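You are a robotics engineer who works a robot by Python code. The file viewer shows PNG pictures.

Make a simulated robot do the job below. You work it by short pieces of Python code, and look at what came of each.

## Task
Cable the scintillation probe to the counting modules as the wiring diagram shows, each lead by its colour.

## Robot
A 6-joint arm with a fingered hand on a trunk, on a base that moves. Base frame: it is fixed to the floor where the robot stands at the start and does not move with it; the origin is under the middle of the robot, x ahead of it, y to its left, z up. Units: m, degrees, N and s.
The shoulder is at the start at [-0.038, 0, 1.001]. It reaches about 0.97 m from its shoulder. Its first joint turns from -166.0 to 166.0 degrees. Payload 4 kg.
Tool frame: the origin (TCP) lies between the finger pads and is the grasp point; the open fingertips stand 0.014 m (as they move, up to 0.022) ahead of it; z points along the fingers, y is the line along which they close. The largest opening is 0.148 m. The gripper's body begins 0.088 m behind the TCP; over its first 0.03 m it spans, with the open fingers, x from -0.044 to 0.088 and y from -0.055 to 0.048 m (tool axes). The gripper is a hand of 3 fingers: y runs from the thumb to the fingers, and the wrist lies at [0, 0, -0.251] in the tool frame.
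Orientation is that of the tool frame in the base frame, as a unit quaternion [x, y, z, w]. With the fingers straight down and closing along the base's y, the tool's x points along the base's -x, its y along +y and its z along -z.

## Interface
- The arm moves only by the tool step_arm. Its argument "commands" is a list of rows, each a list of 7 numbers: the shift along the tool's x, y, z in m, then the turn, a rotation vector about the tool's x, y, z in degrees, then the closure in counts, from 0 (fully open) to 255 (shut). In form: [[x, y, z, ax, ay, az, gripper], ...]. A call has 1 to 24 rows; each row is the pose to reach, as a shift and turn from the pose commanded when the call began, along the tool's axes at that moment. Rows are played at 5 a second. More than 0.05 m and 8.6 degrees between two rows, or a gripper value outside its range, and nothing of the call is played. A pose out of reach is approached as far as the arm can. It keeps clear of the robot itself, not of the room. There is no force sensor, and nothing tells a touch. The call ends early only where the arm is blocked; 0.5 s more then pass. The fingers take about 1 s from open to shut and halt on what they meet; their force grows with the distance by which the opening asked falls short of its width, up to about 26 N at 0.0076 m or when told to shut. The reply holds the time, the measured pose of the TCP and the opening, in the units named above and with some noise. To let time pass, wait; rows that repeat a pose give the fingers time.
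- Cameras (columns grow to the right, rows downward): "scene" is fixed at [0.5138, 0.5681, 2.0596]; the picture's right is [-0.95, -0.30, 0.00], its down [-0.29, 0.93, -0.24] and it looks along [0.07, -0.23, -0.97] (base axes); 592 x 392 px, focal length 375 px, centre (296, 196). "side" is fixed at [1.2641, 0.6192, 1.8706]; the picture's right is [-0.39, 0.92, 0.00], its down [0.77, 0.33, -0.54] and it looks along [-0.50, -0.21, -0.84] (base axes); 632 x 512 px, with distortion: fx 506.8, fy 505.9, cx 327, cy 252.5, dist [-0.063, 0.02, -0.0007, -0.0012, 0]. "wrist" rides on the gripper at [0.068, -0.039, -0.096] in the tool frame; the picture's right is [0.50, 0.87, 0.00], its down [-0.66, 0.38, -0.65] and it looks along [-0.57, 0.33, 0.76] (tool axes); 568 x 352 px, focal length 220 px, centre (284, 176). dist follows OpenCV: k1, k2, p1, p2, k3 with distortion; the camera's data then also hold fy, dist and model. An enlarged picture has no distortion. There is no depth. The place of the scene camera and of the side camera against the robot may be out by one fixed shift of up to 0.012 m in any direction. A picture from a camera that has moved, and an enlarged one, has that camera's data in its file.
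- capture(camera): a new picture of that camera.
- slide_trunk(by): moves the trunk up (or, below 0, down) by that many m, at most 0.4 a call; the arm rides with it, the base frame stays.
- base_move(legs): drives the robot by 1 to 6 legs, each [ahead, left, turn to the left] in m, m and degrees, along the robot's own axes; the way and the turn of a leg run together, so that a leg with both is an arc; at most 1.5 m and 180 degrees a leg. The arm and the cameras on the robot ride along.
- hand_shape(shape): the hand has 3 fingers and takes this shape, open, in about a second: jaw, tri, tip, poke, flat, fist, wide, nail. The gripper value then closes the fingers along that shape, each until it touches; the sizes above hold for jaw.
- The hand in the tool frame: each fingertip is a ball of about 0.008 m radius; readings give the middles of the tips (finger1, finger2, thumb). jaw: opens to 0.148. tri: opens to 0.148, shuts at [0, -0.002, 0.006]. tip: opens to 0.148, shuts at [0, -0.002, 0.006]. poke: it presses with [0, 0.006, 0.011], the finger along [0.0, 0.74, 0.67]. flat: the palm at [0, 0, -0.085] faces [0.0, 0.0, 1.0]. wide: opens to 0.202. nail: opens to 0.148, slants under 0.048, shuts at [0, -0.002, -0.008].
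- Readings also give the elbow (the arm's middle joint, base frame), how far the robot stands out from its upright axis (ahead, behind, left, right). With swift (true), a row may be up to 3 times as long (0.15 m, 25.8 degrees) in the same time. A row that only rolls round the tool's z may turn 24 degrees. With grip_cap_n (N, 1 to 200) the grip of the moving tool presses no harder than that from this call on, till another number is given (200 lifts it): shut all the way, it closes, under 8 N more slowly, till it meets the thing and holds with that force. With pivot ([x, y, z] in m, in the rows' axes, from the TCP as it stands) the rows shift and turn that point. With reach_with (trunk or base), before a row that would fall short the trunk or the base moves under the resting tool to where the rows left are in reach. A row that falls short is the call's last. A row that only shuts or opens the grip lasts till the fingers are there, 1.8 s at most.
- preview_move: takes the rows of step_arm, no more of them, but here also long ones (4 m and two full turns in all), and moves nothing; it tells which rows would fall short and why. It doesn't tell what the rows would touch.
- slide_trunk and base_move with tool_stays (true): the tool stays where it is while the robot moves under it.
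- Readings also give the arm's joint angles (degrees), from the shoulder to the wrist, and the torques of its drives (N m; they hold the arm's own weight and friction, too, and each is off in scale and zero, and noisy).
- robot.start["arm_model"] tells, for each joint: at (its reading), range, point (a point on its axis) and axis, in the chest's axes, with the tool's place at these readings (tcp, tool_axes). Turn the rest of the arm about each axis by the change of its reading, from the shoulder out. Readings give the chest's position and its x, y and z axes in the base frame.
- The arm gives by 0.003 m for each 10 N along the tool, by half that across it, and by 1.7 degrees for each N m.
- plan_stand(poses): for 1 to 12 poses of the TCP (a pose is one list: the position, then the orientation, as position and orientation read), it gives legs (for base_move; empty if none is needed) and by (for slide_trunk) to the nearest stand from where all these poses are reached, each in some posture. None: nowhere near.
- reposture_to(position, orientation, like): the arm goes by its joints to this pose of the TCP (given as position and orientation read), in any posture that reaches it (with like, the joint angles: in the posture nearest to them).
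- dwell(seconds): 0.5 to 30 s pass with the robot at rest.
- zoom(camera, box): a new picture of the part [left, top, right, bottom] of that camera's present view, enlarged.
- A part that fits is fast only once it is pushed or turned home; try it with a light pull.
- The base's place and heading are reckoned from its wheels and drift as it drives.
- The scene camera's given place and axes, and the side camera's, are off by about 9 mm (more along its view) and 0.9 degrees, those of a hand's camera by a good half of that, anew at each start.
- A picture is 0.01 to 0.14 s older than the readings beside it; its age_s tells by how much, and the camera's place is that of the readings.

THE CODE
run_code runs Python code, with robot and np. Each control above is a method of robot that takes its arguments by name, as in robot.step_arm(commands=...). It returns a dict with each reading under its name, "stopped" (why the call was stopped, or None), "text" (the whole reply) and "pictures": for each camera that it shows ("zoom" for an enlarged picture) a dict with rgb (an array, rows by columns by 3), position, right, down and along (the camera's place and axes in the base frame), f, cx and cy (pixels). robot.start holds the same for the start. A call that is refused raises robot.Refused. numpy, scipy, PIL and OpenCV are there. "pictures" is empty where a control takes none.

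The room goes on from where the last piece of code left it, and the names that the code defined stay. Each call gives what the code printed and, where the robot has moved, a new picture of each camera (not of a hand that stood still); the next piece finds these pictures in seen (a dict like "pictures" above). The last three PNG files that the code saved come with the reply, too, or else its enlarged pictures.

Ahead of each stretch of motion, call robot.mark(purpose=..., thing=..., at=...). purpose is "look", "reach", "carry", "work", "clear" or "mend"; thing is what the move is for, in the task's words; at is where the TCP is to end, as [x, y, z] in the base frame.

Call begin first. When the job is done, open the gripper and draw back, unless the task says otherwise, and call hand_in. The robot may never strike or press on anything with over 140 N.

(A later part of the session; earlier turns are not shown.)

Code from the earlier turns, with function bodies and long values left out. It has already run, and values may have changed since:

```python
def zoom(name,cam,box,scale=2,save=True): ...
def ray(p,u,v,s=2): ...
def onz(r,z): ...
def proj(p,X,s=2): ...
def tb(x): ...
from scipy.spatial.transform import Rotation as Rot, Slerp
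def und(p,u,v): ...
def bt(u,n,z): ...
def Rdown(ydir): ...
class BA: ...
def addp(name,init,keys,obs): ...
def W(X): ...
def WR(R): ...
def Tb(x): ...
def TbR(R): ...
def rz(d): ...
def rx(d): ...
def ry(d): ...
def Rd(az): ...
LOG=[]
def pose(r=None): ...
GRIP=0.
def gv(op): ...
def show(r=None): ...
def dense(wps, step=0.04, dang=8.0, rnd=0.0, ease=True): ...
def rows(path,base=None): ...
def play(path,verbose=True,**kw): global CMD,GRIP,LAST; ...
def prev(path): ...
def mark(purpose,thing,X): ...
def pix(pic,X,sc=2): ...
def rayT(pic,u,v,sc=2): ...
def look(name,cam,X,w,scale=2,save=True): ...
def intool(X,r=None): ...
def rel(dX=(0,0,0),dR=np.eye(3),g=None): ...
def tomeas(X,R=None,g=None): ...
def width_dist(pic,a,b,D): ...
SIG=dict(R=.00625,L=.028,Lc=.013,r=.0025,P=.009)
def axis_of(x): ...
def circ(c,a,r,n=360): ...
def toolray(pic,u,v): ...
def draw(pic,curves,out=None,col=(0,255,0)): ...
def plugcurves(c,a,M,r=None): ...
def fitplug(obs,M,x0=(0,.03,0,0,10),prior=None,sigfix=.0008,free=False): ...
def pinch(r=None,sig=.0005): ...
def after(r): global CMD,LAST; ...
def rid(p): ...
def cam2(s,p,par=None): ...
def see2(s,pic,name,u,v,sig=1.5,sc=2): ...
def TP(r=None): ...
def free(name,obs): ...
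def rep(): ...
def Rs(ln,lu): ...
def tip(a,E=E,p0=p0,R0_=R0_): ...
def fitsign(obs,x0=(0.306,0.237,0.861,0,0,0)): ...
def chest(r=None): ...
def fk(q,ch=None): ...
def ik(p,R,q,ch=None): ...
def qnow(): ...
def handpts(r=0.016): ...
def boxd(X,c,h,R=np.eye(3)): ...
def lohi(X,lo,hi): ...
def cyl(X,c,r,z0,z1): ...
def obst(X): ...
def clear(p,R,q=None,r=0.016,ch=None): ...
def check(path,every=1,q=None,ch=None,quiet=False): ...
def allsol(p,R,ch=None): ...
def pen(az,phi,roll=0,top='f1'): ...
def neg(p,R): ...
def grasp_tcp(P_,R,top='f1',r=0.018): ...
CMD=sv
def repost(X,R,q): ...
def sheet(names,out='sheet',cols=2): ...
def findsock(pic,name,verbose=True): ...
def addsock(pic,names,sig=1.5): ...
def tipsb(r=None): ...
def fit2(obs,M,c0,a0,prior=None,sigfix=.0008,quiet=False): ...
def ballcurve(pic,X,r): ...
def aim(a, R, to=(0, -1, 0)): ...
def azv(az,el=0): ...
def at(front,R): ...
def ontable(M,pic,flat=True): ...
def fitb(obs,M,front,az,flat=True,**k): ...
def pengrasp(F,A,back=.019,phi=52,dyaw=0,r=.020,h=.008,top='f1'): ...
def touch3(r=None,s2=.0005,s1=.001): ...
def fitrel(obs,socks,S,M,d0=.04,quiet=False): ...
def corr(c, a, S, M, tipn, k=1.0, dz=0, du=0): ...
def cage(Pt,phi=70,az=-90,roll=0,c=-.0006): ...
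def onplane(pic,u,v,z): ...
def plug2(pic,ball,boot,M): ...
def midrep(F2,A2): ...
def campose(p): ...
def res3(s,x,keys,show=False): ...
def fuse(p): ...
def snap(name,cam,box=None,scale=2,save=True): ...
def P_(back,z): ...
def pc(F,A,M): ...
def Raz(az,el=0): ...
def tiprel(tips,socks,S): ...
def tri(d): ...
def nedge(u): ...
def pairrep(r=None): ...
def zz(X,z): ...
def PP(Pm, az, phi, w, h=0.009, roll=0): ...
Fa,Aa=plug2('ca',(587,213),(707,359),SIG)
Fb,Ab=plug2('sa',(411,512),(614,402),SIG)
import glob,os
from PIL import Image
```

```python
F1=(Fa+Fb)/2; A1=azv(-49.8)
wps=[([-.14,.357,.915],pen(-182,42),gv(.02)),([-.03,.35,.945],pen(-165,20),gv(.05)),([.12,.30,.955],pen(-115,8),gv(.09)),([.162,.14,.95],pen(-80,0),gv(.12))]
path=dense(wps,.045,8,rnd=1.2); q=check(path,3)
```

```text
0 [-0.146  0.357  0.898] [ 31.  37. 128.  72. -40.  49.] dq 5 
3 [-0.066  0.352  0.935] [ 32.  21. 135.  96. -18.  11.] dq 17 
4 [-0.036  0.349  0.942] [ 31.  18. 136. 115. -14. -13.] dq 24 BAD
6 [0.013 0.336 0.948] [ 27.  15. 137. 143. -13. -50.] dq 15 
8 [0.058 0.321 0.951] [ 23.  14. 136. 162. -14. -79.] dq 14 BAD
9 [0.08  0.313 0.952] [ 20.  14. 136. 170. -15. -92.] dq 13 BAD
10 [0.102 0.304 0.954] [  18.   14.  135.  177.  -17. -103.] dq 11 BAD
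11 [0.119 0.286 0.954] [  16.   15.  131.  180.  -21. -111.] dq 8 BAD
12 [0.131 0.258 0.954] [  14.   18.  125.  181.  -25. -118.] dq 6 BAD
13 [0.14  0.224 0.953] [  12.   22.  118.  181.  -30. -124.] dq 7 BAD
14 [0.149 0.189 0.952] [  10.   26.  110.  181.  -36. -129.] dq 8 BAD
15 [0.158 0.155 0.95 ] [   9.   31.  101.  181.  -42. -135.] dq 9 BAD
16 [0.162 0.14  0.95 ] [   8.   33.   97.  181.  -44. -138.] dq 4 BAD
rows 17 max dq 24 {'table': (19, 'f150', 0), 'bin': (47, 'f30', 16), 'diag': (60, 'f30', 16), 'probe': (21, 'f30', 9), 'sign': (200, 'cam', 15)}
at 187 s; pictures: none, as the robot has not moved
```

```python
wps=[([-.14,.357,.915],pen(-182,45),gv(.02)),([-.03,.35,.935],pen(-168,34),gv(.03)),([.10,.30,.945],pen(-115,28),gv(.06)),([.17,.14,.945],pen(-58,27),gv(.11))]
path=dense(wps,.045,8,rnd=1.2); q=check(path,2)
print(clear(wps[-1][0],wps[-1][1],q,.082))
for phi in (15,20,25,30,35):
    R=pen(-50,phi); X=grasp_tcp(F1-A1*.018+[0,0,.002],R,'f1',.017); q2,e=ik(X,R,q); print(phi,X.round(3),q2.round(0),clear(X,R,q2,.018))
```

```text
0 [-0.143  0.357  0.903] [ 31.  36. 129.  72. -40.  49.] dq 6 
2 [-0.059  0.351  0.93 ] [ 25.  24. 139.  73. -30.  42.] dq 5 
4 [-0.001  0.339  0.937] [ 21.  19. 144.  63. -24.  41.] dq 7 
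5 [0.018 0.331 0.939] [ 20.  17. 146.  55. -23.  43.] dq 8 BAD
6 [0.037 0.324 0.94 ] [ 19.  16. 147.  46. -21.  45.] dq 9 BAD
7 [0.057 0.317 0.942] [ 18.  15. 148.  37. -19.  48.] dq 9 BAD
8 [0.076 0.309 0.943] [ 18.  14. 148.  26. -17.  51.] dq 10 BAD
9 [0.093 0.299 0.944] [ 17.  14. 147.  14. -15.  56.] dq 12 BAD
10 [0.107 0.282 0.945] [ 17.  15. 146.  -0. -13.  64.] dq 15 BAD
12 [0.127 0.239 0.945] [ 17.  18. 138. -41. -11.  90.] dq 23 BAD
13 [0.136 0.217 0.945] [ 17.  19. 134. -65. -12. 107.] dq 24 BAD
14 [0.146 0.194 0.945] [ 17.  22. 129. -86. -14. 121.] dq 21 
16 [0.166 0.15  0.945] [  16.   27.  118. -114.  -22.  135.] dq 12 
17 [0.17  0.14  0.945] [  16.   28.  116. -118.  -24.  137.] dq 4 
rows 18 max dq 24 {'table': (24, 'f150', 0), 'bin': (75, 'f30', 17), 'diag': (81, 'f30', 17), 'probe': (28, 'cam', 0), 'sign': (192, 'cam', 16)}
{'table': (52, 'tip'), 'bin': (60, 'f30'), 'diag': (66, 'f30'), 'probe': (27, 'f150'), 'sign': (192, 'cam')}
15 [0.153 0.092 0.876] [  13.   43.   96. -153.  -30.  165.] {'table': (-1, 'tip'), 'bin': (54, 'f30'), 'diag': (72, 'palm'), 'probe': (42, 'wrist'), 'sign': (223, 'cam')}
20 [0.153 0.093 0.877] [  15.   42.   99. -140.  -28.  151.] {'table': (-1, 'tip'), 'bin': (58, 'f30'), 'diag': (79, 'palm'), 'probe': (26, 'wrist'), 'sign': (229, 'cam')}
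25 [0.152 0.093 0.877] [  17.   42.  101. -125.  -27.  136.] {'table': (-1, 'tip'), 'bin': (62, 'f30'), 'diag': (87, 'palm'), 'probe': (11, 'wrist'), 'sign': (232, 'cam')}
30 [0.152 0.094 0.878] [  19.   42.  103. -112.  -29.  122.] {'table': (-1, 'tip'), 'bin': (65, 'f30'), 'diag': (93, 'f30'), 'probe': (0, 'wrist'), 'sign': (236, 'cam')}
35 [0.151 0.095 0.878] [  20.   43.  105. -101.  -32.  109.] {'table': (-1, 'tip'), 'bin': (68, 'f30'), 'diag': (96, 'f30'), 'probe': (-8, 'wrist'), 'sign': (239, 'cam')}
at 187 s; pictures: none, as the robot has not moved
```

```python
from scipy.interpolate import PchipInterpolator
def jpath(wps,step=.045,dang=8.0,dqmax=16,q0=None,seeds=None,g0=None):
    # smooth joint-space path through the waypoints (X,R,g); returns rows
    q=qnow() if q0 is None else q0
    if q0 is None: q,_=ik(Tb(CMD[0]),TbR(CMD[1]),q)
    Q=[q];G=[GRIP if g0 is None else g0]; ch=chest()
    for i,(X,R,g) in enumerate(wps):
        X=np.array(X,float)
        if seeds and seeds.get(i) is not None: q,e=ik(X,R,np.array(seeds[i],float))
        else:
            p_,R_=fk(q,ch)[:2]; sl=Slerp([0,1],Rot.from_matrix([R_,R]))
            for t in np.linspace(0,1,9)[1:]: q,e=ik(p_+(X-p_)*t,sl(t).as_matrix(),q)
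        if e>1e-3: print('no ik',i)
        Q.append(q);G.append(g)
    Q=np.array(Q); d=np.r_[0,np.cumsum(np.linalg.norm(np.diff(Q,axis=0)*[2,2,2,.6,1,.6],axis=1)**.75+1e-3)]
    sp=PchipInterpolator(d,Q); ts=np.linspace(0,d[-1],400); qs=sp(ts); F_=[fk(x,ch)[:2] for x in qs]
    P_=np.array([f[0] for f in F_]); R_=Rot.from_matrix([f[1] for f in F_])
    ds=np.max([np.linalg.norm(np.diff(P_,axis=0),axis=1)/step,np.degrees((R_[:-1].inv()*R_[1:]).magnitude())/dang,np.abs(np.diff(qs,axis=0)).max(1)/dqmax],axis=0)+1e-7
    s=np.r_[0,np.cumsum(ds)];L=s[-1]
    inc=np.r_[.5,np.ones(int(np.ceil(L-.95))),.45] if L>2.2 else np.ones(max(1,int(np.ceil(L))))
    tt=np.interp(np.cumsum(inc)/inc.sum()*L,s,ts)
    out=[tuple(fk(sp(t),ch)[:2])+(float(np.interp(t,d,G)),) for t in tt]
    out[-1]=(np.array(wps[-1][0],float),wps[-1][1],wps[-1][2]); return out
wps=[([-.10,.355,.905],pen(-178,42),gv(.02)),([.075,.30,.905],pen(-128,30),gv(.04)),([.172,.135,.94],pen(-58,30),gv(.10))]
path=jpath(wps); q=check(path,2)
print(clear(wps[-1][0],wps[-1][1],q,.082))
```

```text
0 [-0.136  0.356  0.894] [ 29.  38. 130.  70. -41.  51.] dq 4 
2 [-0.062  0.346  0.907] [ 25.  29. 138.  65. -32.  50.] dq 5 
4 [-0.008  0.326  0.907] [ 21.  26. 142.  53. -29.  53.] dq 6 
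6 [0.041 0.312 0.906] [ 17.  24. 145.  39. -26.  55.] dq 7 BAD
7 [0.063 0.306 0.905] [ 16.  23. 146.  31. -25.  57.] dq 8 BAD
8 [0.08  0.296 0.905] [ 16.  23. 146.  21. -25.  60.] dq 9 BAD
9 [0.095 0.283 0.906] [ 16.  23. 146.  11. -25.  63.] dq 11 BAD
10 [0.112 0.267 0.909] [ 16.  23. 145.  -1. -25.  67.] dq 11 
12 [0.148 0.231 0.918] [ 16.  24. 141. -26. -24.  79.] dq 13 
14 [0.178 0.195 0.929] [ 16.  25. 134. -55. -24.  95.] dq 15 
16 [0.186 0.161 0.937] [ 16.  27. 125. -85. -24. 113.] dq 15 
18 [0.172 0.135 0.94 ] [  17.   29.  117. -107.  -24.  126.] dq 7 
rows 19 max dq 15 {'table': (15, 'tip', 0), 'bin': (75, 'f30', 18), 'diag': (82, 'f30', 18), 'probe': (19, 'cam', 4), 'sign': (177, 'cam', 15)}
{'table': (45, 'tip'), 'bin': (58, 'f30'), 'diag': (63, 'f30'), 'probe': (30, 'f150'), 'sign': (193, 'cam')}
at 187 s; pictures: none, as the robot has not moved
```

```python
wps=[([-.10,.355,.903],pen(-178,41),gv(.02)),([.08,.292,.902],pen(-126,26),gv(.04)),([.172,.135,.94],pen(-58,30),gv(.10))]
path=jpath(wps); q=check(path,30)
mark('mend','green lead',wps[-1][0])
play(path)
r=robot.hand_shape(shape='nail'); c_=CMD; after(r); CMD=c_; GRIP=0
```

```text
0 [-0.136  0.357  0.893] [ 30.  38. 130.  70. -41.  51.] dq 4 
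18 [0.172 0.135 0.94 ] [  17.   29.  117. -107.  -24.  126.] dq 7 
rows 19 max dq 16 {'table': (15, 'tip', 0), 'bin': (75, 'f30', 18), 'diag': (82, 'f30', 18), 'probe': (9, 'cam', 4), 'sign': (187, 'cam', 16)}
t 190.9 stopped None TCP [0.1717 0.1344 0.9377] z [ 0.2723 -0.4209 -0.8653] yaz -121.2 w 0.0983
  cmd-meas mm [0.3284 0.6108 2.3   ] deg [-0.1261  0.3594 -0.2658]
  tips [[0.0503, 0.0287, 0.0056], [-0.0503, 0.029, 0.0062], [-0.0002, -0.0576, 0.0064]] q [16.8, 29.3, 0.0, 116.0, -107.6, -24.9, 126.1] tau [0.38, -19.99, -0.48, -4.1, 0.41, -0.23, 0.12]
clock: 191.9
position: [0.7433, 0.3279, 0.9376]
orientation: [0.962, -0.087, 0.215, 0.148]
grip_width: 0.1468
shape: nail
fingertips: [[0.0695, 0.0406, 0.0061], [-0.0709, 0.041, 0.0062], [0.0, -0.0823, 0.0063]]
joint angles: [16.8, 29.3, 0.0, 116.1, -107.5, -24.9, 126.0]
joint torques: [-0.04, -20.43, -0.38, -3.93, 0.47, -0.17, 0.07]
elbow: [0.6489, 0.6099, 1.4379]
trunk travel left (down, up): [-0.3, 0.017]
robot x, y, heading: [0.6422, 0.8411, -71.5]
stands out: [0.596, 0.26, 0.349, 0.26]
chest position: [0.6247, 0.8825, 1.1556]
chest axes: [[0.3136, -0.9444, -0.099], [0.9491, 0.3151, 0.0], [0.0312, -0.094, 0.9951]]
t 191.9 stopped None TCP [0.1717 0.1345 0.9376] z [ 0.2736 -0.4228 -0.8639] yaz -121.2 w 0.1468
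  cmd-meas mm [0. 0. 0.] deg [0. 0. 0.]
  tips [[0.0695, 0.0406, 0.0061], [-0.0709, 0.041, 0.0062], [0.0, -0.0823, 0.0063]] q [16.8, 29.3, 0.0, 116.1, -107.5, -24.9, 126.0] tau [-0.04, -20.43, -0.38, -3.93, 0.47, -0.17, 0.07]
base in bench [0.2285 0.6545 0.    ] -88.88042897596088
at 192 s; pictures: scene, wrist, side
```

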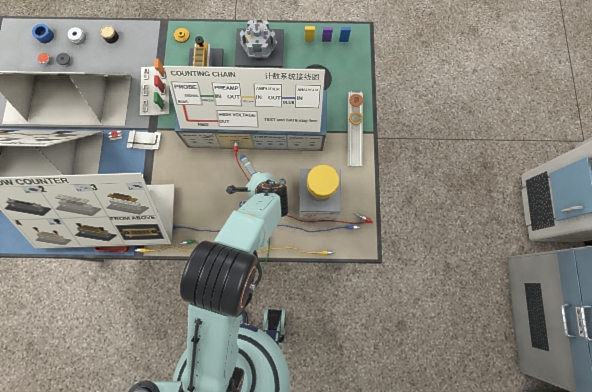

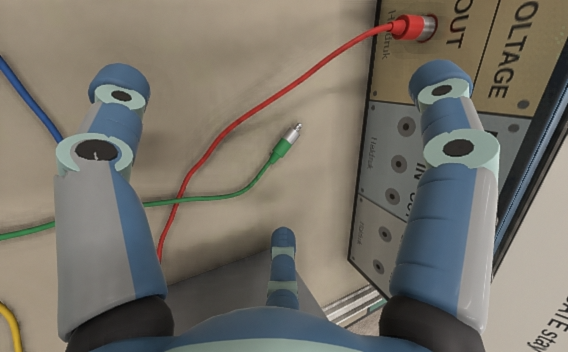

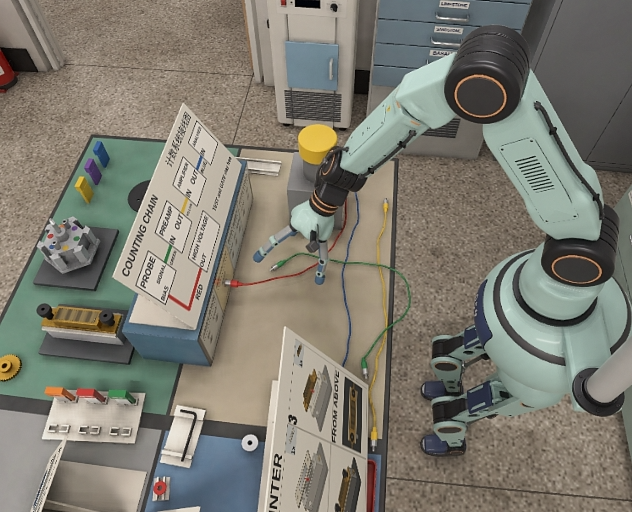

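```python
R=pen(-50,25); X=grasp_tcp(F1-A1*.018+[0,0,.002],R,'f1',.018)
mark('mend','green lead',X)
path=[(Tb(CMD[0])*.8+.2*(X+[0,0,.03]),TbR(CMD[1]),gv(.07)),(Tb(CMD[0])*.5+.5*(X+[0,0,.03]),pen(-54,28),gv(.035)),(X+[0,0,.028],R,gv(.0225)),(X+[0,0,.016],R,gv(.0225))]
play(path); pairrep()
_=snap('wa','wrist',[164,66,404,215]); _=look('sa','side',X,100)
```

```text
t 193.3 stopped None TCP [0.1516 0.0911 0.893 ] z [ 0.2757 -0.3183 -0.907 ] yaz -112.4 w 0.0804
  cmd-meas mm [0.8594 1.8088 0.4913] deg [-0.3402  0.2526 -0.011 ]
  tips [[0.0362, 0.0201, 0.0041], [-0.0347, 0.0203, 0.0023], [0.0, -0.0507, 0.0065]] q [16.9, 40.3, 0.0, 100.4, -129.0, -29.1, 140.1] tau [-0.41, -23.96, -0.16, -3.99, 0.51, -0.05, 0.04]
h [46.7 22.3 16.7] pair dist 79.1 r [41.4 40.2 50.7] z [4.1 2.3 6.5] w 0.0804
at 194 s; pictures: scene, wrist, side, wa.png, sa.png
```

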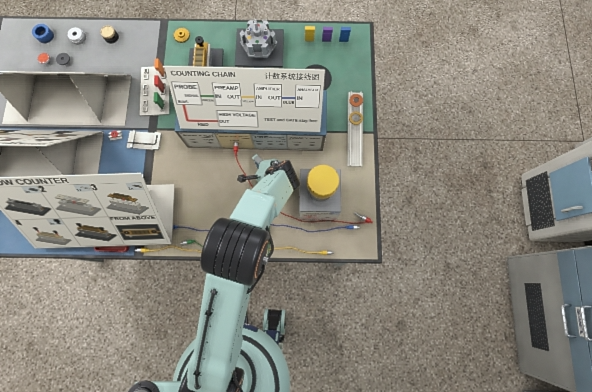

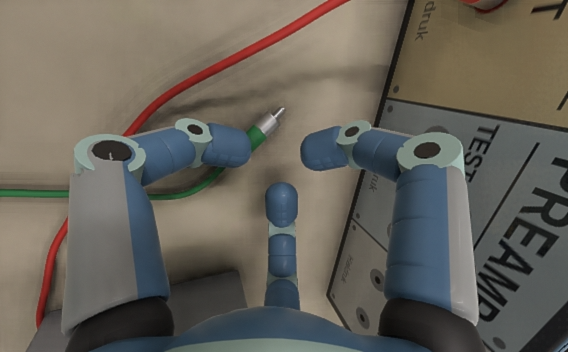

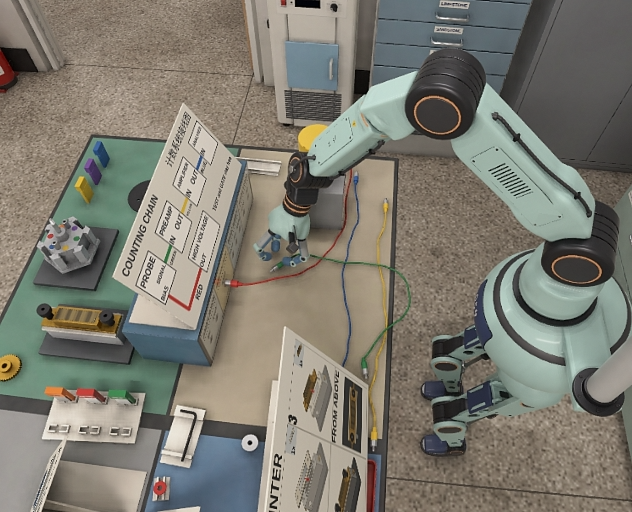

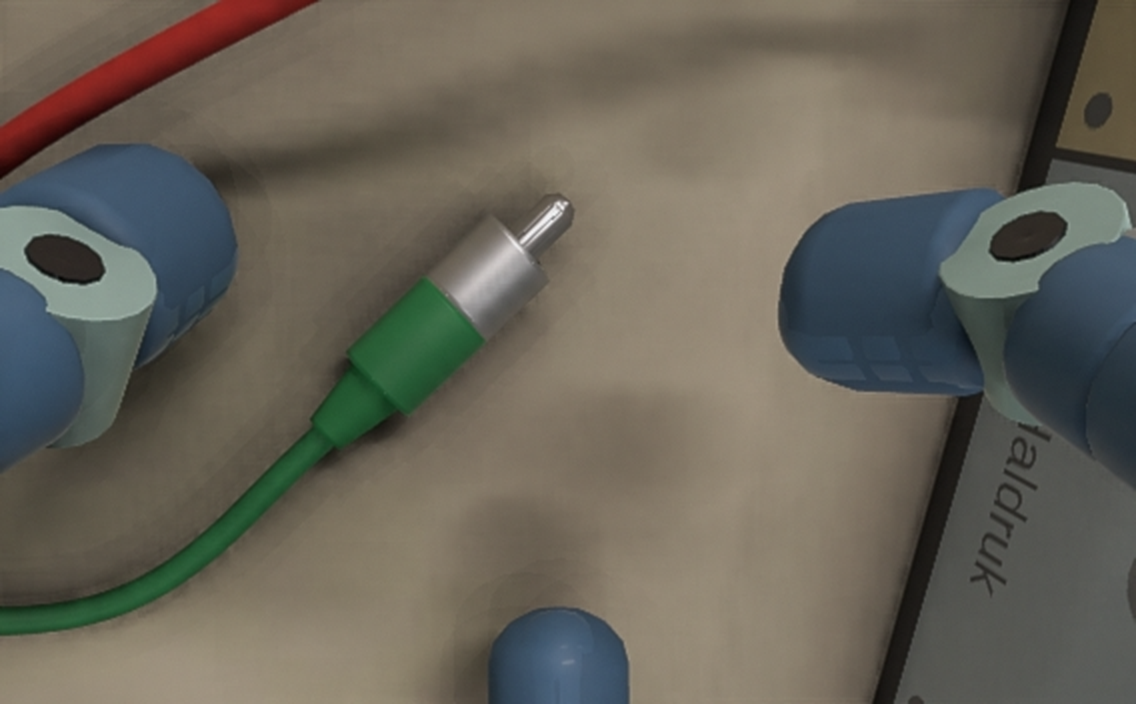

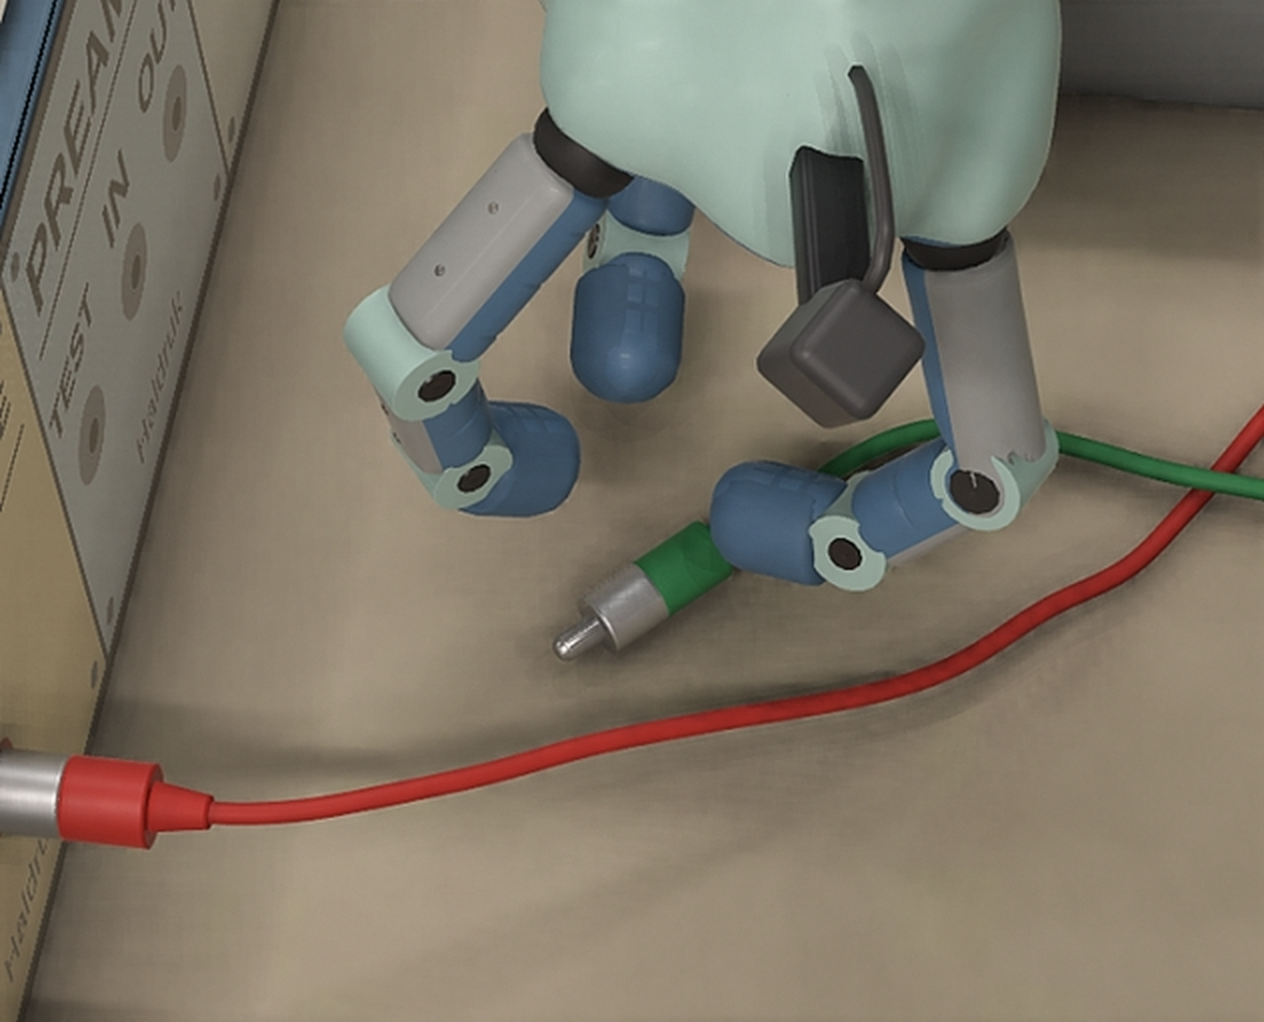

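```python
r=robot.capture(camera='wrist'); print(r['text'])
_=snap('wa','wrist',[124,56,444,254]); _=look('sa','side',X,100)
```

```text
taken
at 194 s; pictures: wa.png, sa.png
```

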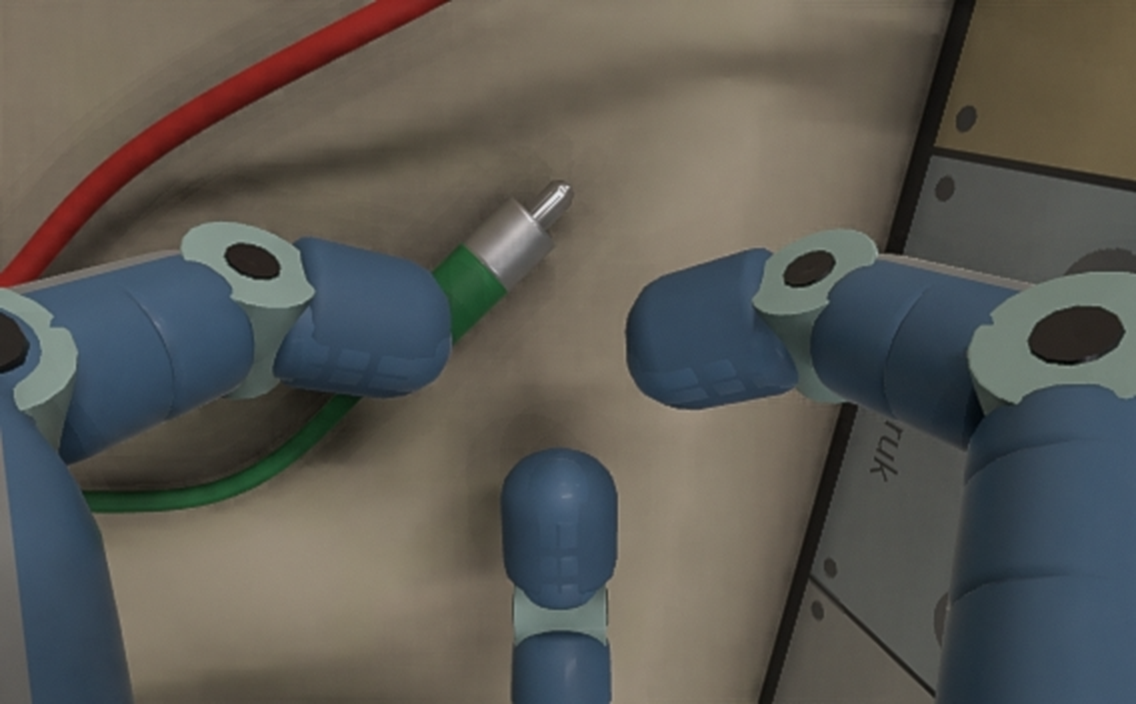

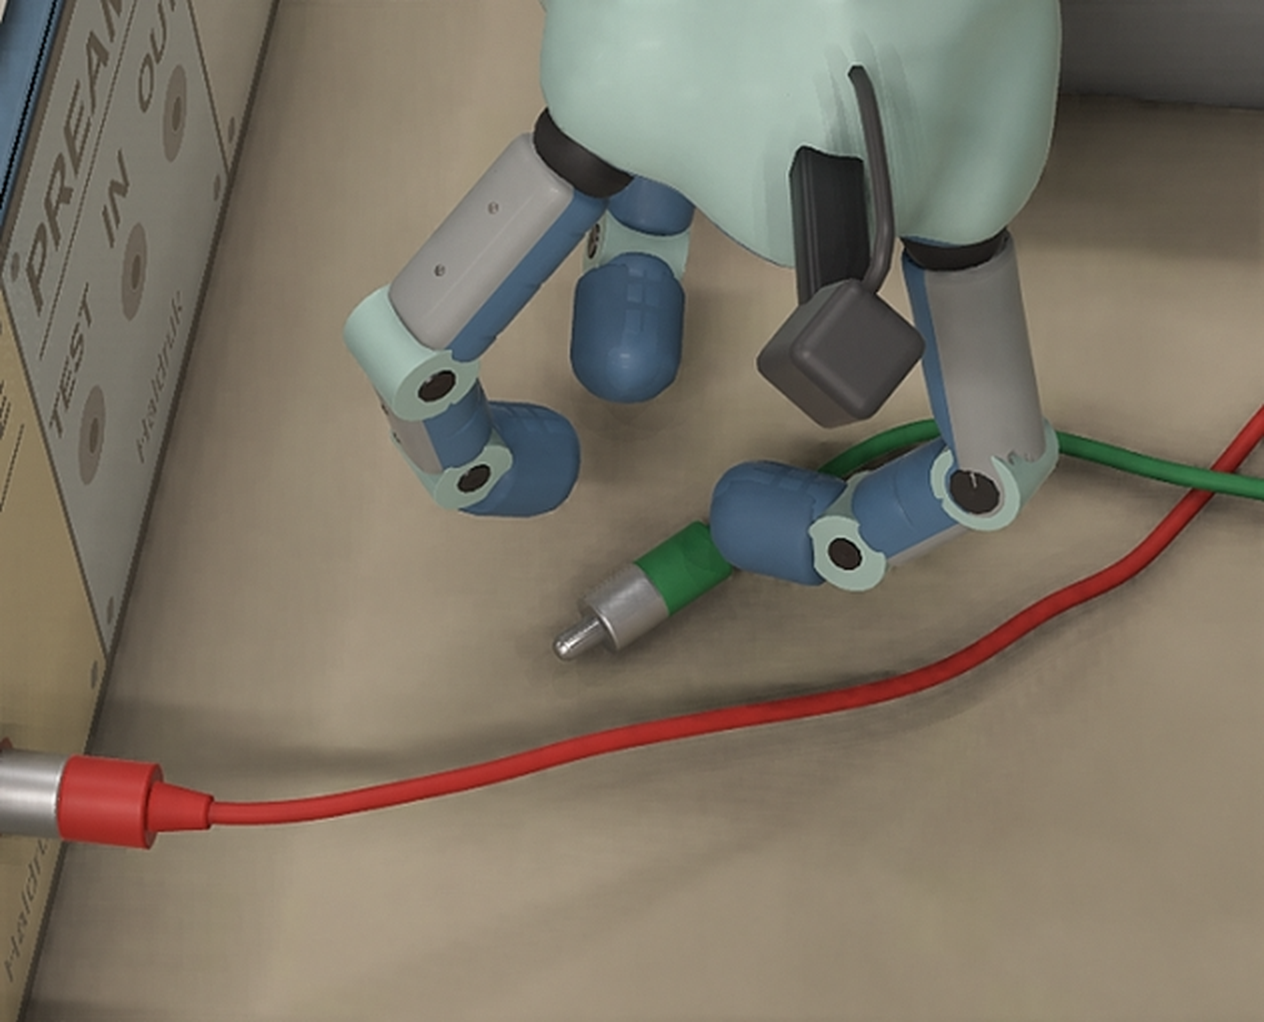

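```python
ch=chest(); q0=qnow(); print(q0)
RX=pen(-80,0); XG=F1-A1*.0145; XG=XG-RX@np.array([0,-.0045,0]); XG[2]=.89
qB,e=ik(XG,RX,np.array([10,40,95,0,42,40.])); print(qB.round(0),e,clear(XG,RX,qB,.035))
def wristpath(X0,X1,qw0,qw1,n,bump=np.zeros(3),via=None):
    # TCP on a (bumped) line, wrist joints interpolated, first three joints solved
    out=[];q=qnow().copy(); ch=chest()
    for t in n:
        X=X0+(X1-X0)*t+bump*np.sin(np.pi*t); w=qw0+(qw1-qw0)*t if via is None else via(t)
        q[3:]=w
        for it in range(30):
            P_,R_,pts,ax=fk(q,ch); J=np.cross(ax[:3],P_-pts[:3]).T; q[:3]+=np.degrees(np.linalg.solve(J,X-P_))
        out.append((X,fk(q,ch)[1],q.copy()))
    return out
q0,_=ik(Tb(CMD[0]),TbR(CMD[1]),q0)
ts=np.r_[.045,np.linspace(.13,.955,10),1]
wp=wristpath(Tb(CMD[0]),XG,q0[3:],qB[3:],ts,bump=np.array([.004,.01,.025]))
Rp=TbR(CMD[1])
for X_,R_,q_ in wp:
    print(X_.round(3),q_.round(0),'%.1f'%np.degrees(Rot.from_matrix(Rp.T@R_).magnitude()),{k:v[0] for k,v in clear(X_,R_,q_,.035).items()}); Rp=R_
path=[(a,b,gv(.026)) for a,b,c in wp]
print(robot.preview_move(commands=rows(path))['text'])
```

```text
[  16.9   40.3  100.4 -129.   -29.1  140.1]
[ 9. 45. 85.  1. 45. 42.] 1.0844695031936953e-05 {'table': (15, 'tip'), 'bin': (25, 'f30'), 'diag': (48, 'cam'), 'probe': (49, 'f150'), 'sign': (228, 'fore')}
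[0.153 0.094 0.897] [  16.   39.  104. -122.  -25.  135.] 2.9 {'table': 14, 'bin': 53, 'diag': 74, 'probe': 21, 'sign': 224}
[0.153 0.097 0.903] [  15.   36.  109. -111.  -19.  126.] 5.2 {'table': 18, 'bin': 55, 'diag': 75, 'probe': 40, 'sign': 215}
[0.154 0.099 0.909] [ 13.  34. 112. -99. -12. 117.] 5.4 {'table': 22, 'bin': 57, 'diag': 76, 'probe': 48, 'sign': 204}
[0.154 0.101 0.913] [ 10.  33. 114. -88.  -6. 109.] 5.3 {'table': 25, 'bin': 58, 'diag': 76, 'probe': 52, 'sign': 196}
[0.154 0.102 0.916] [  7.  32. 114. -76.   1. 100.] 5.1 {'table': 26, 'bin': 57, 'diag': 75, 'probe': 55, 'sign': 190}
[0.154 0.102 0.917] [  5.  32. 113. -64.   8.  91.] 5.0 {'table': 27, 'bin': 55, 'diag': 73, 'probe': 59, 'sign': 188}
[0.154 0.102 0.915] [  3.  33. 110. -52.  14.  82.] 5.0 {'table': 26, 'bin': 52, 'diag': 69, 'probe': 60, 'sign': 174}
[0.153 0.1   0.912] [  2.  35. 105. -40.  21.  73.] 5.4 {'table': 25, 'bin': 47, 'diag': 66, 'probe': 60, 'sign': 168}
[0.151 0.099 0.907] [  3.  38. 100. -28.  28.  64.] 6.1 {'table': 22, 'bin': 42, 'diag': 64, 'probe': 59, 'sign': 173}
[0.15  0.096 0.901] [  4.  40.  94. -16.  35.  55.] 7.1 {'table': 19, 'bin': 35, 'diag': 61, 'probe': 57, 'sign': 188}
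[0.148 0.093 0.894] [ 7. 43. 88. -5. 41. 46.] 8.3 {'table': 16, 'bin': 28, 'diag': 54, 'probe': 52, 'sign': 213}
[0.148 0.092 0.89 ] [ 9. 45. 85.  1. 45. 42.] 4.5 {'table': 15, 'bin': 25, 'diag': 48, 'probe': 49, 'sign': 228}
every row is in reach
fingertips at the last pose, as now bent (base frame): [[0.743, 0.261, 0.897], [0.714, 0.28, 0.897], [0.747, 0.299, 0.897]]
at 194 s; pictures: scene, wrist, side
```

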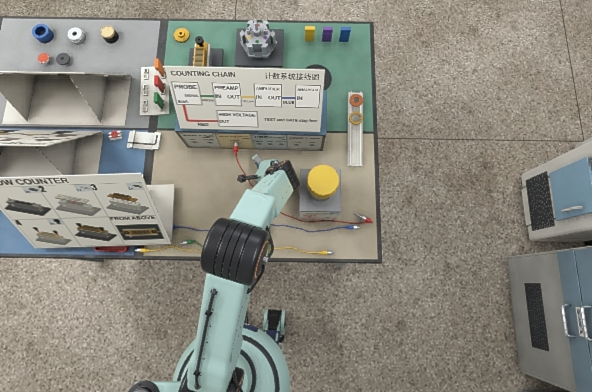

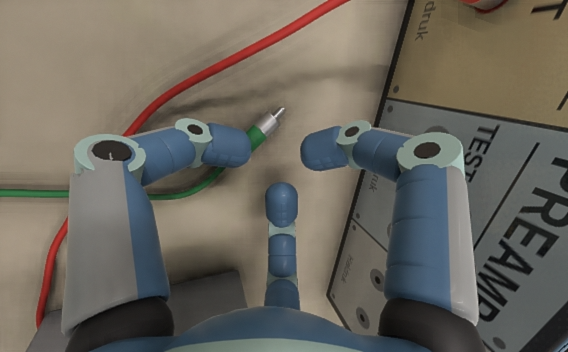

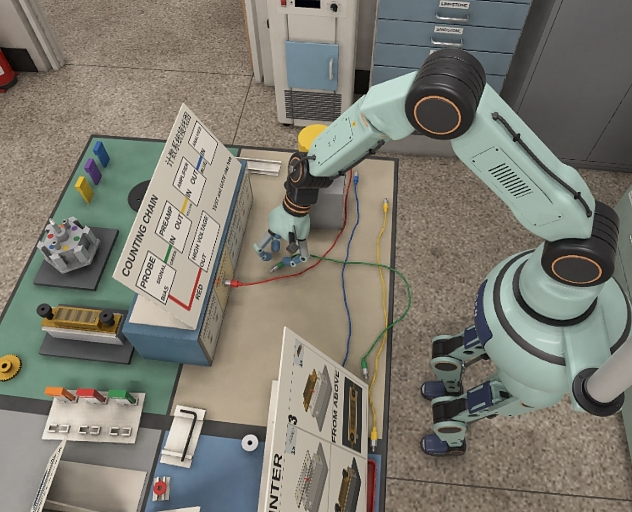

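```python
XG=F1-A1*.015-RX@np.array([0,-.005,0]); XG[2]=.878
qB,e=ik(XG,RX,qB)
wp=wristpath(Tb(CMD[0]),XG,q0[3:],qB[3:],ts,bump=np.array([.004,.01,.025]))
path=[(a,b,gv(.0225)) for a,b,c in wp]; path[-1]=(XG,RX,gv(.0225))
mark('mend','green lead',XG-[0,0,.015])
play(path); pairrep()
T=tipsb(); lt=np.cross([0,0,1],A1); print('along',((T-F1)@A1*1e3).round(1),'lat',((T-F1)@lt*1e3).round(1))
_=snap('wa','wrist',[164,86,404,235]); _=look('sa','side',XG,100)
```

```text
t 197.0 stopped None TCP [0.1482 0.0927 0.8759] z [ 0.0011  0.0017 -1.    ] yaz -139.8 w 0.0226
  cmd-meas mm [-1.2657 -0.973   2.1   ] deg [-0.0954  0.0636 -0.2092]
  tips [[0.0159, 0.0106, -0.0078], [-0.0161, 0.0095, -0.0085], [-0.0003, -0.0197, -0.0078]] q [8.6, 46.4, 0.0, 84.5, 1.4, 43.6, 41.2] tau [-0.05, -26.19, -0.4, -4.4, 0.24, -0.05, 0.01]
h [23.7 24.4 23.7] pair dist 33.2 r [19.1 18.7 19.7] z [-7.8 -8.5 -7.8] w 0.0226
along [  1.  -31.  -15.2] lat [-14.  -12.9  16.3]
at 197 s; pictures: scene, wrist, side, wa.png, sa.png
```

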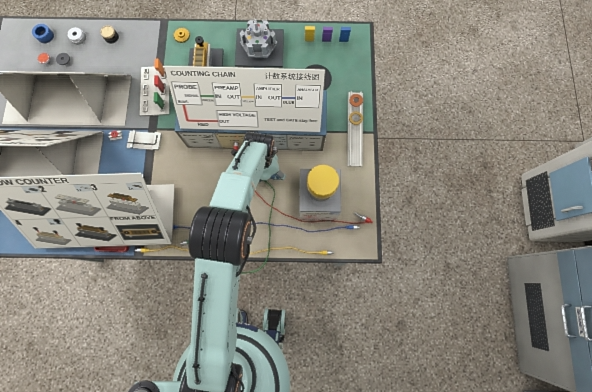

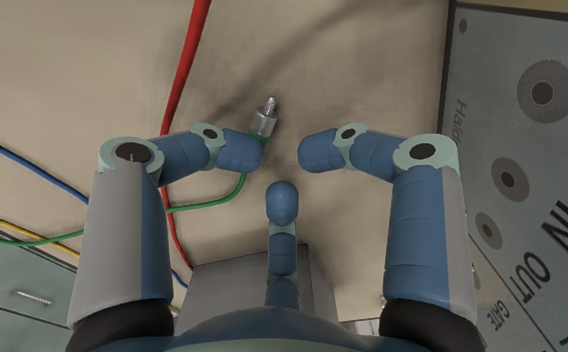

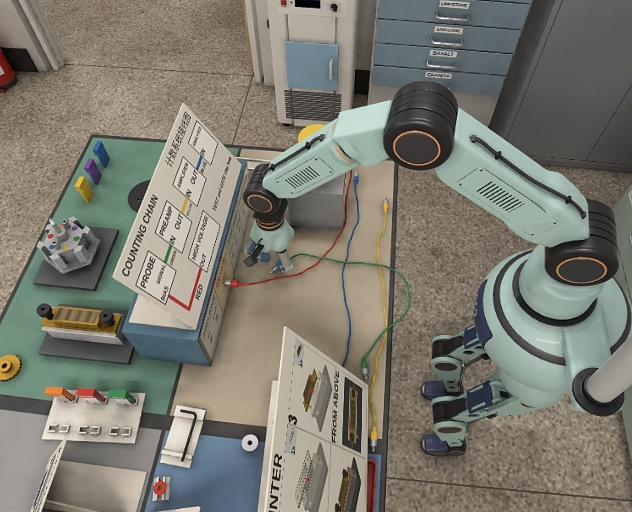

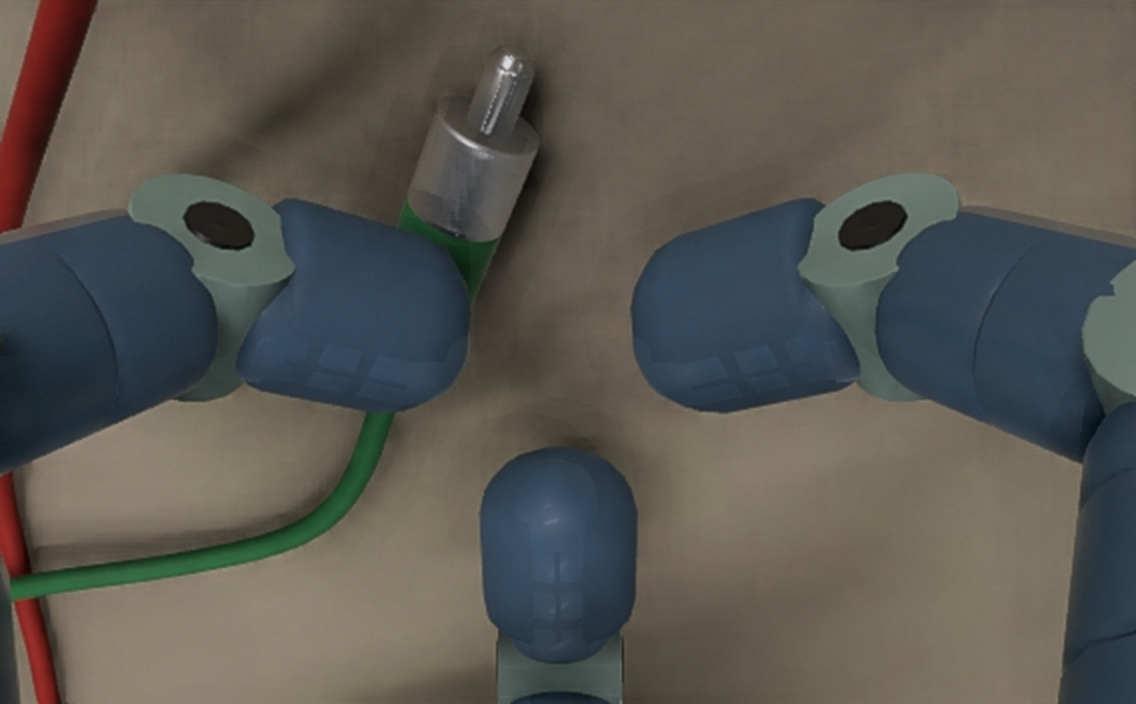

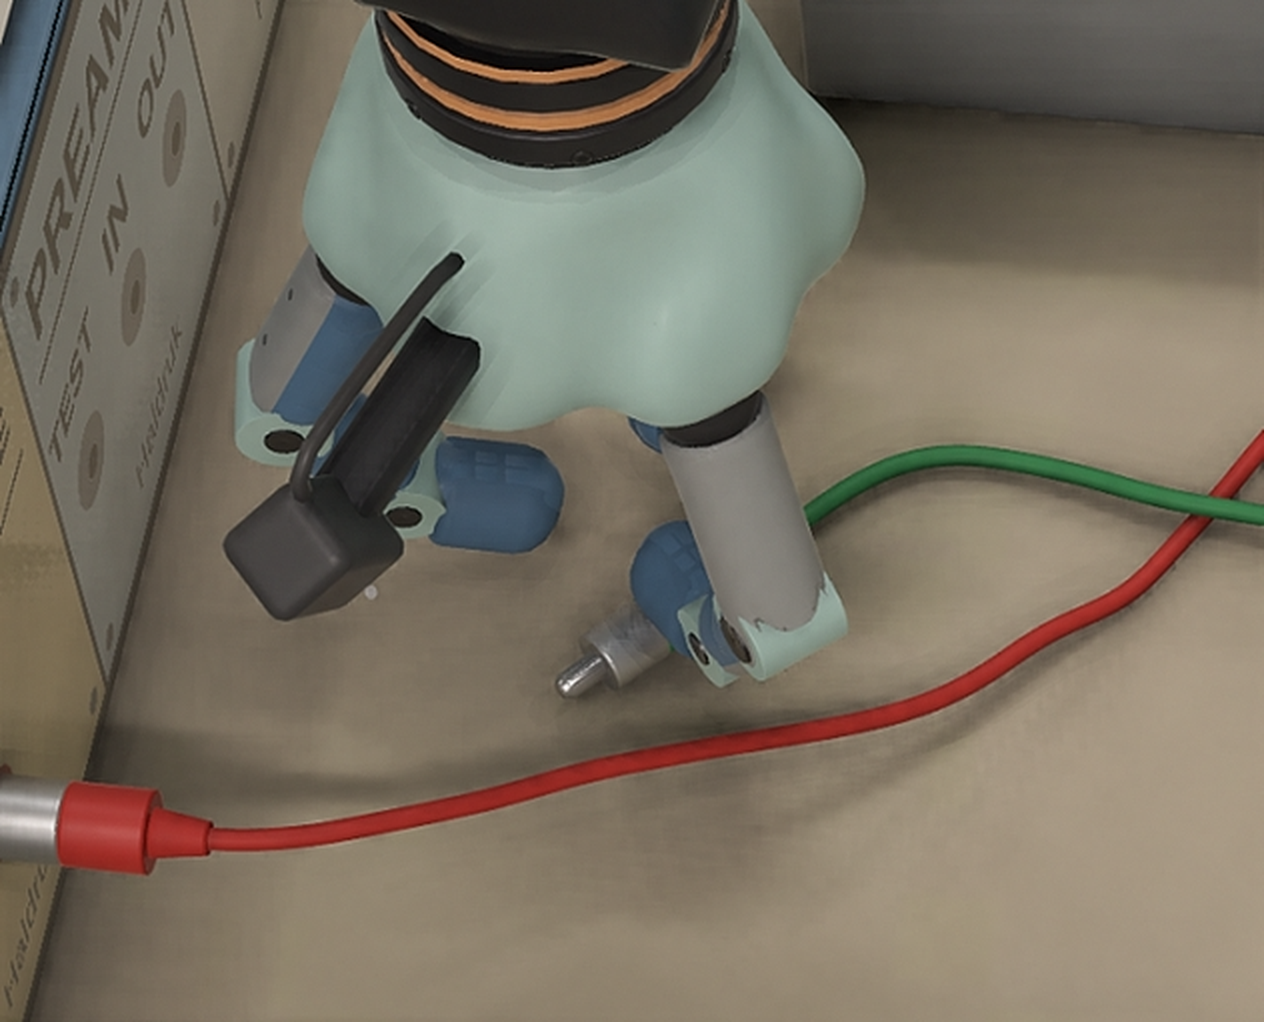

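```python
d=-lt*.0014; g=GRIP
mark('mend','green lead',rel(d+[0,0,-.0155])[0])
play([rel(d+[0,0,-.008]),rel(d+[0,0,-.0135]),rel(d+[0,0,-.0160])],grip_cap_n=5); pairrep()
play([rel(g=255)]); pairrep()
T=tipsb(); print('along',((T-F1)@A1*1e3).round(1),'lat',((T-F1)@lt*1e3).round(1))
_=snap('wa','wrist',[164,86,404,235]); _=look('sa','side',XG,100)
```

```text
t 198.1 stopped None TCP [0.1469 0.0892 0.8664] z [ 0.0072  0.     -1.    ] yaz -139.8 w 0.0236
  cmd-meas mm [-0.9435  1.5648 -4.4   ] deg [ 0.      0.4133 -0.2092]
  tips [[0.0159, 0.0106, -0.0078], [-0.0161, 0.0095, -0.0085], [0.0004, -0.0154, -0.0131]] q [8.8, 47.9, 0.0, 83.6, 1.7, 42.9, 40.7] tau [0.1, -16.56, -0.33, -2.33, 0.1, -0.15, 0.0]
h [14.2 14.8 19.6] pair dist 30.2 r [19.1 18.7 15.4] z [ -7.8  -8.5 -13.1] w 0.0236
t 199.6 stopped None TCP [0.1471 0.0882 0.8668] z [ 0.0044 -0.0005 -1.    ] yaz -139.8 w 0.0
  cmd-meas mm [-1.1518  2.5731 -4.8   ] deg [ 0.0318  0.2543 -0.2092]
  tips [[0.0076, 0.0051, -0.0054], [-0.0067, 0.0058, -0.004], [0.0002, -0.0056, -0.0106]] q [8.8, 47.9, 0.0, 83.4, 1.6, 43.0, 40.9] tau [0.08, -15.86, -0.26, -1.33, 0.01, 0.25, -0.02]
h [12.2 10.8 17.4] pair dist 14.9 r [9.2 8.9 5.6] z [ -5.4  -4.  -10.6] w 0.0
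along [ -4.7 -19.  -12.1] lat [-12.3 -13.   -1.6]
at 200 s; pictures: scene, wrist, side, wa.png, sa.png
```

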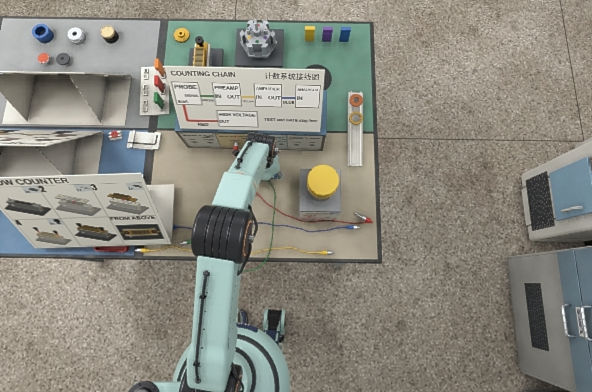

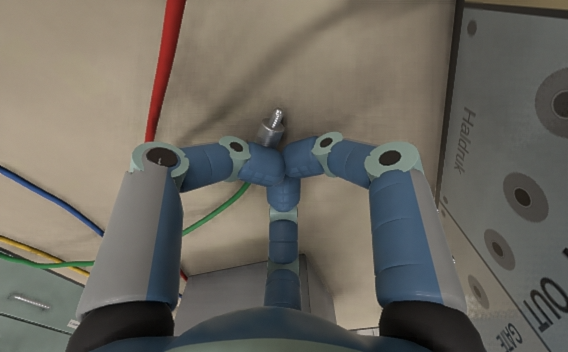

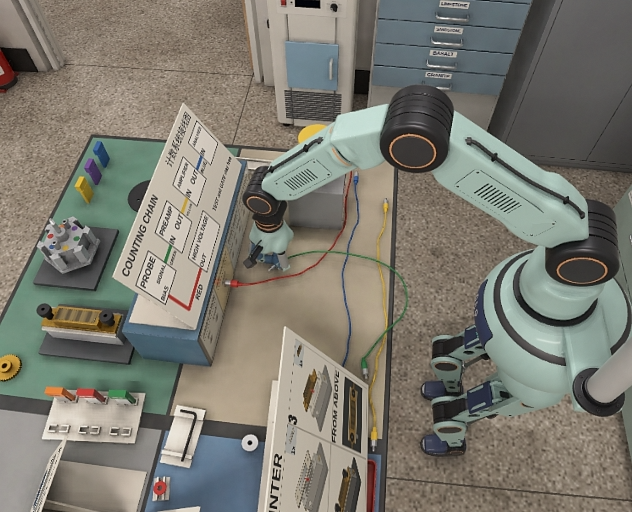

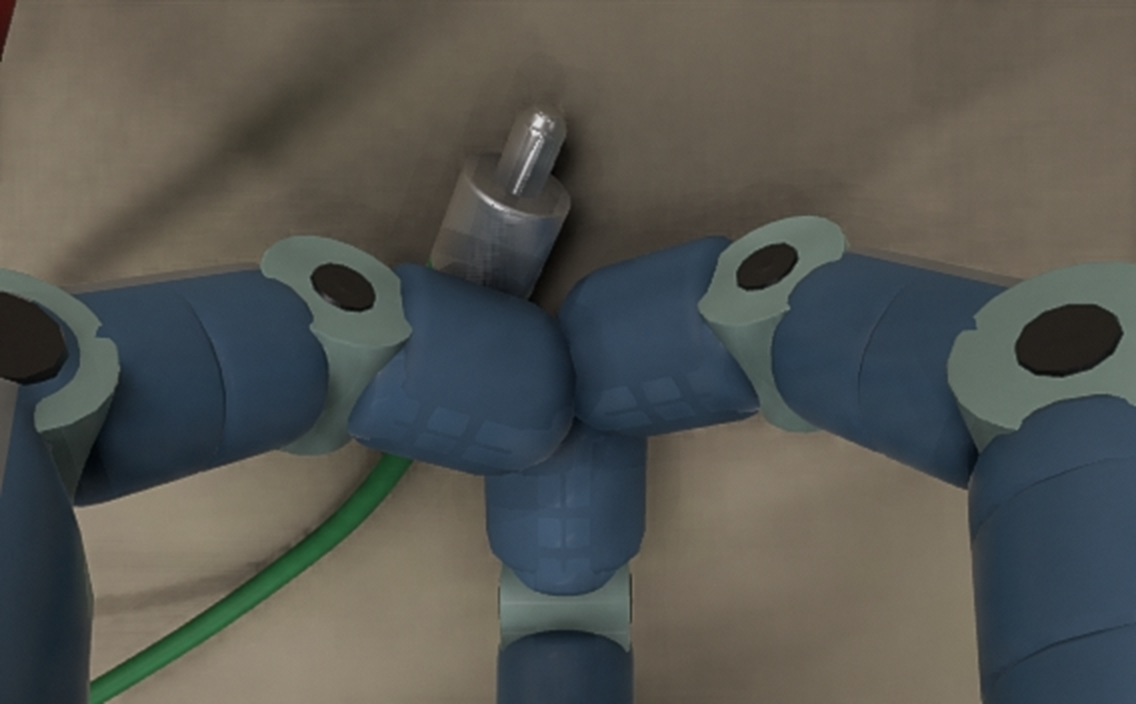

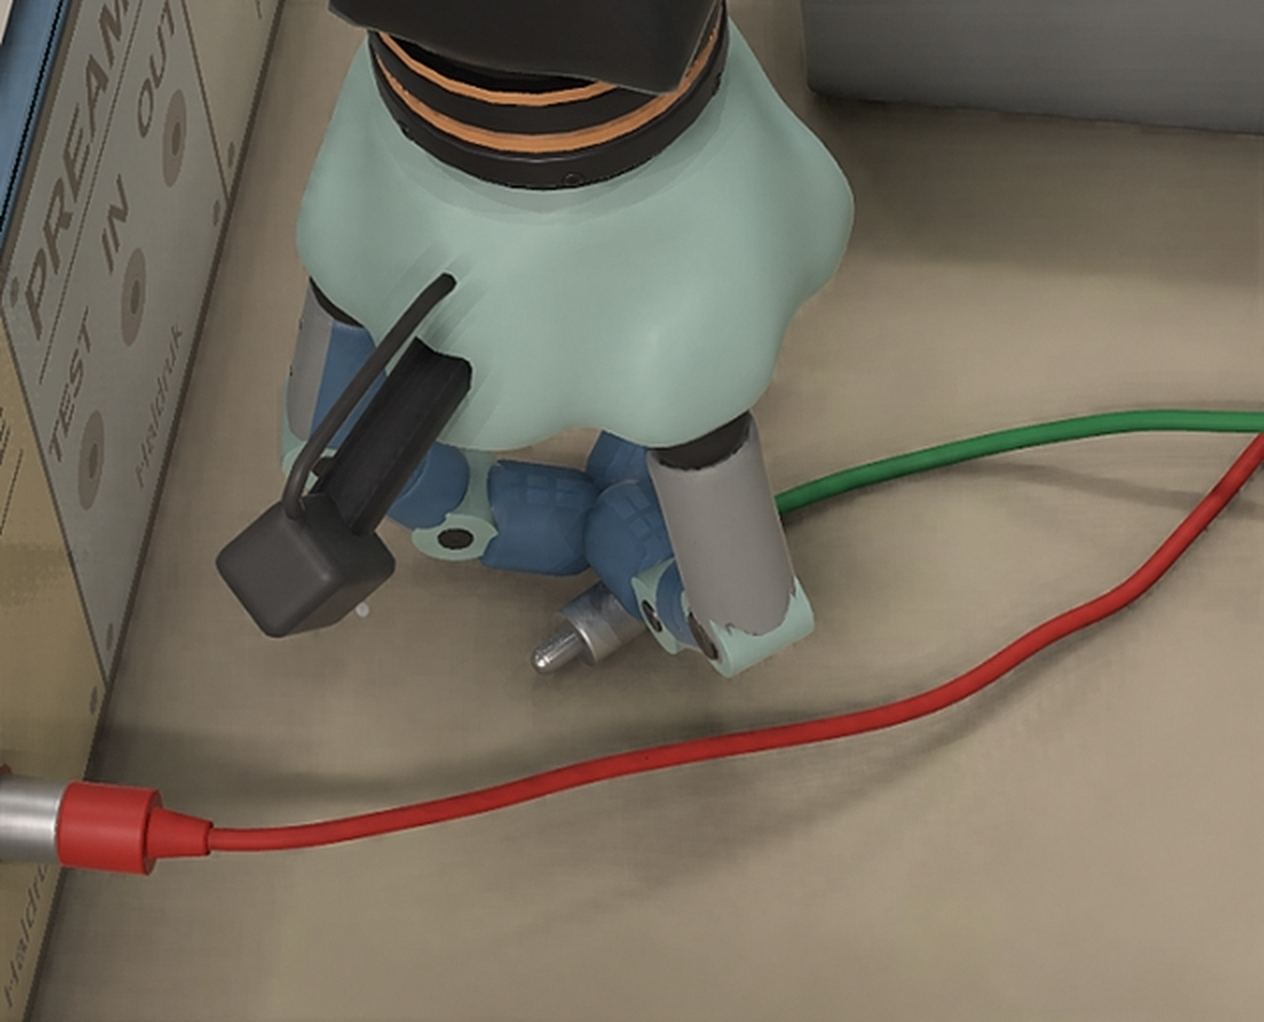

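```python
mark('mend','green lead',rel([0,0,.012])[0])
play([rel([0,0,.012],g=255),rel([0,0,.013],g=gv(.036))],grip_cap_n=8); pairrep()
_=snap('wa','wrist',[164,86,404,235]); _=look('sa','side',XG,100)
```

```text
t 200.5 stopped None TCP [0.1463 0.0902 0.8738] z [ 0.0011  0.0017 -1.    ] yaz -139.7 w 0.0265
  cmd-meas mm [-0.419   0.5623  1.2   ] deg [-0.0954  0.0636 -0.3193]
  tips [[0.0193, 0.0116, -0.0081], [-0.0197, 0.0107, -0.0071], [0.0, -0.0242, -0.0068]] q [8.8, 46.9, 0.0, 84.2, 1.4, 43.4, 41.1] tau [-0.47, -26.0, -0.49, -4.62, 0.07, -0.03, 0.11]
h [21.9 20.9 20.6] pair dist 40.1 r [22.5 22.4 24.2] z [-8.1 -7.1 -6.8] w 0.0265
at 202 s; pictures: scene, wrist, side, wa.png, sa.png
```

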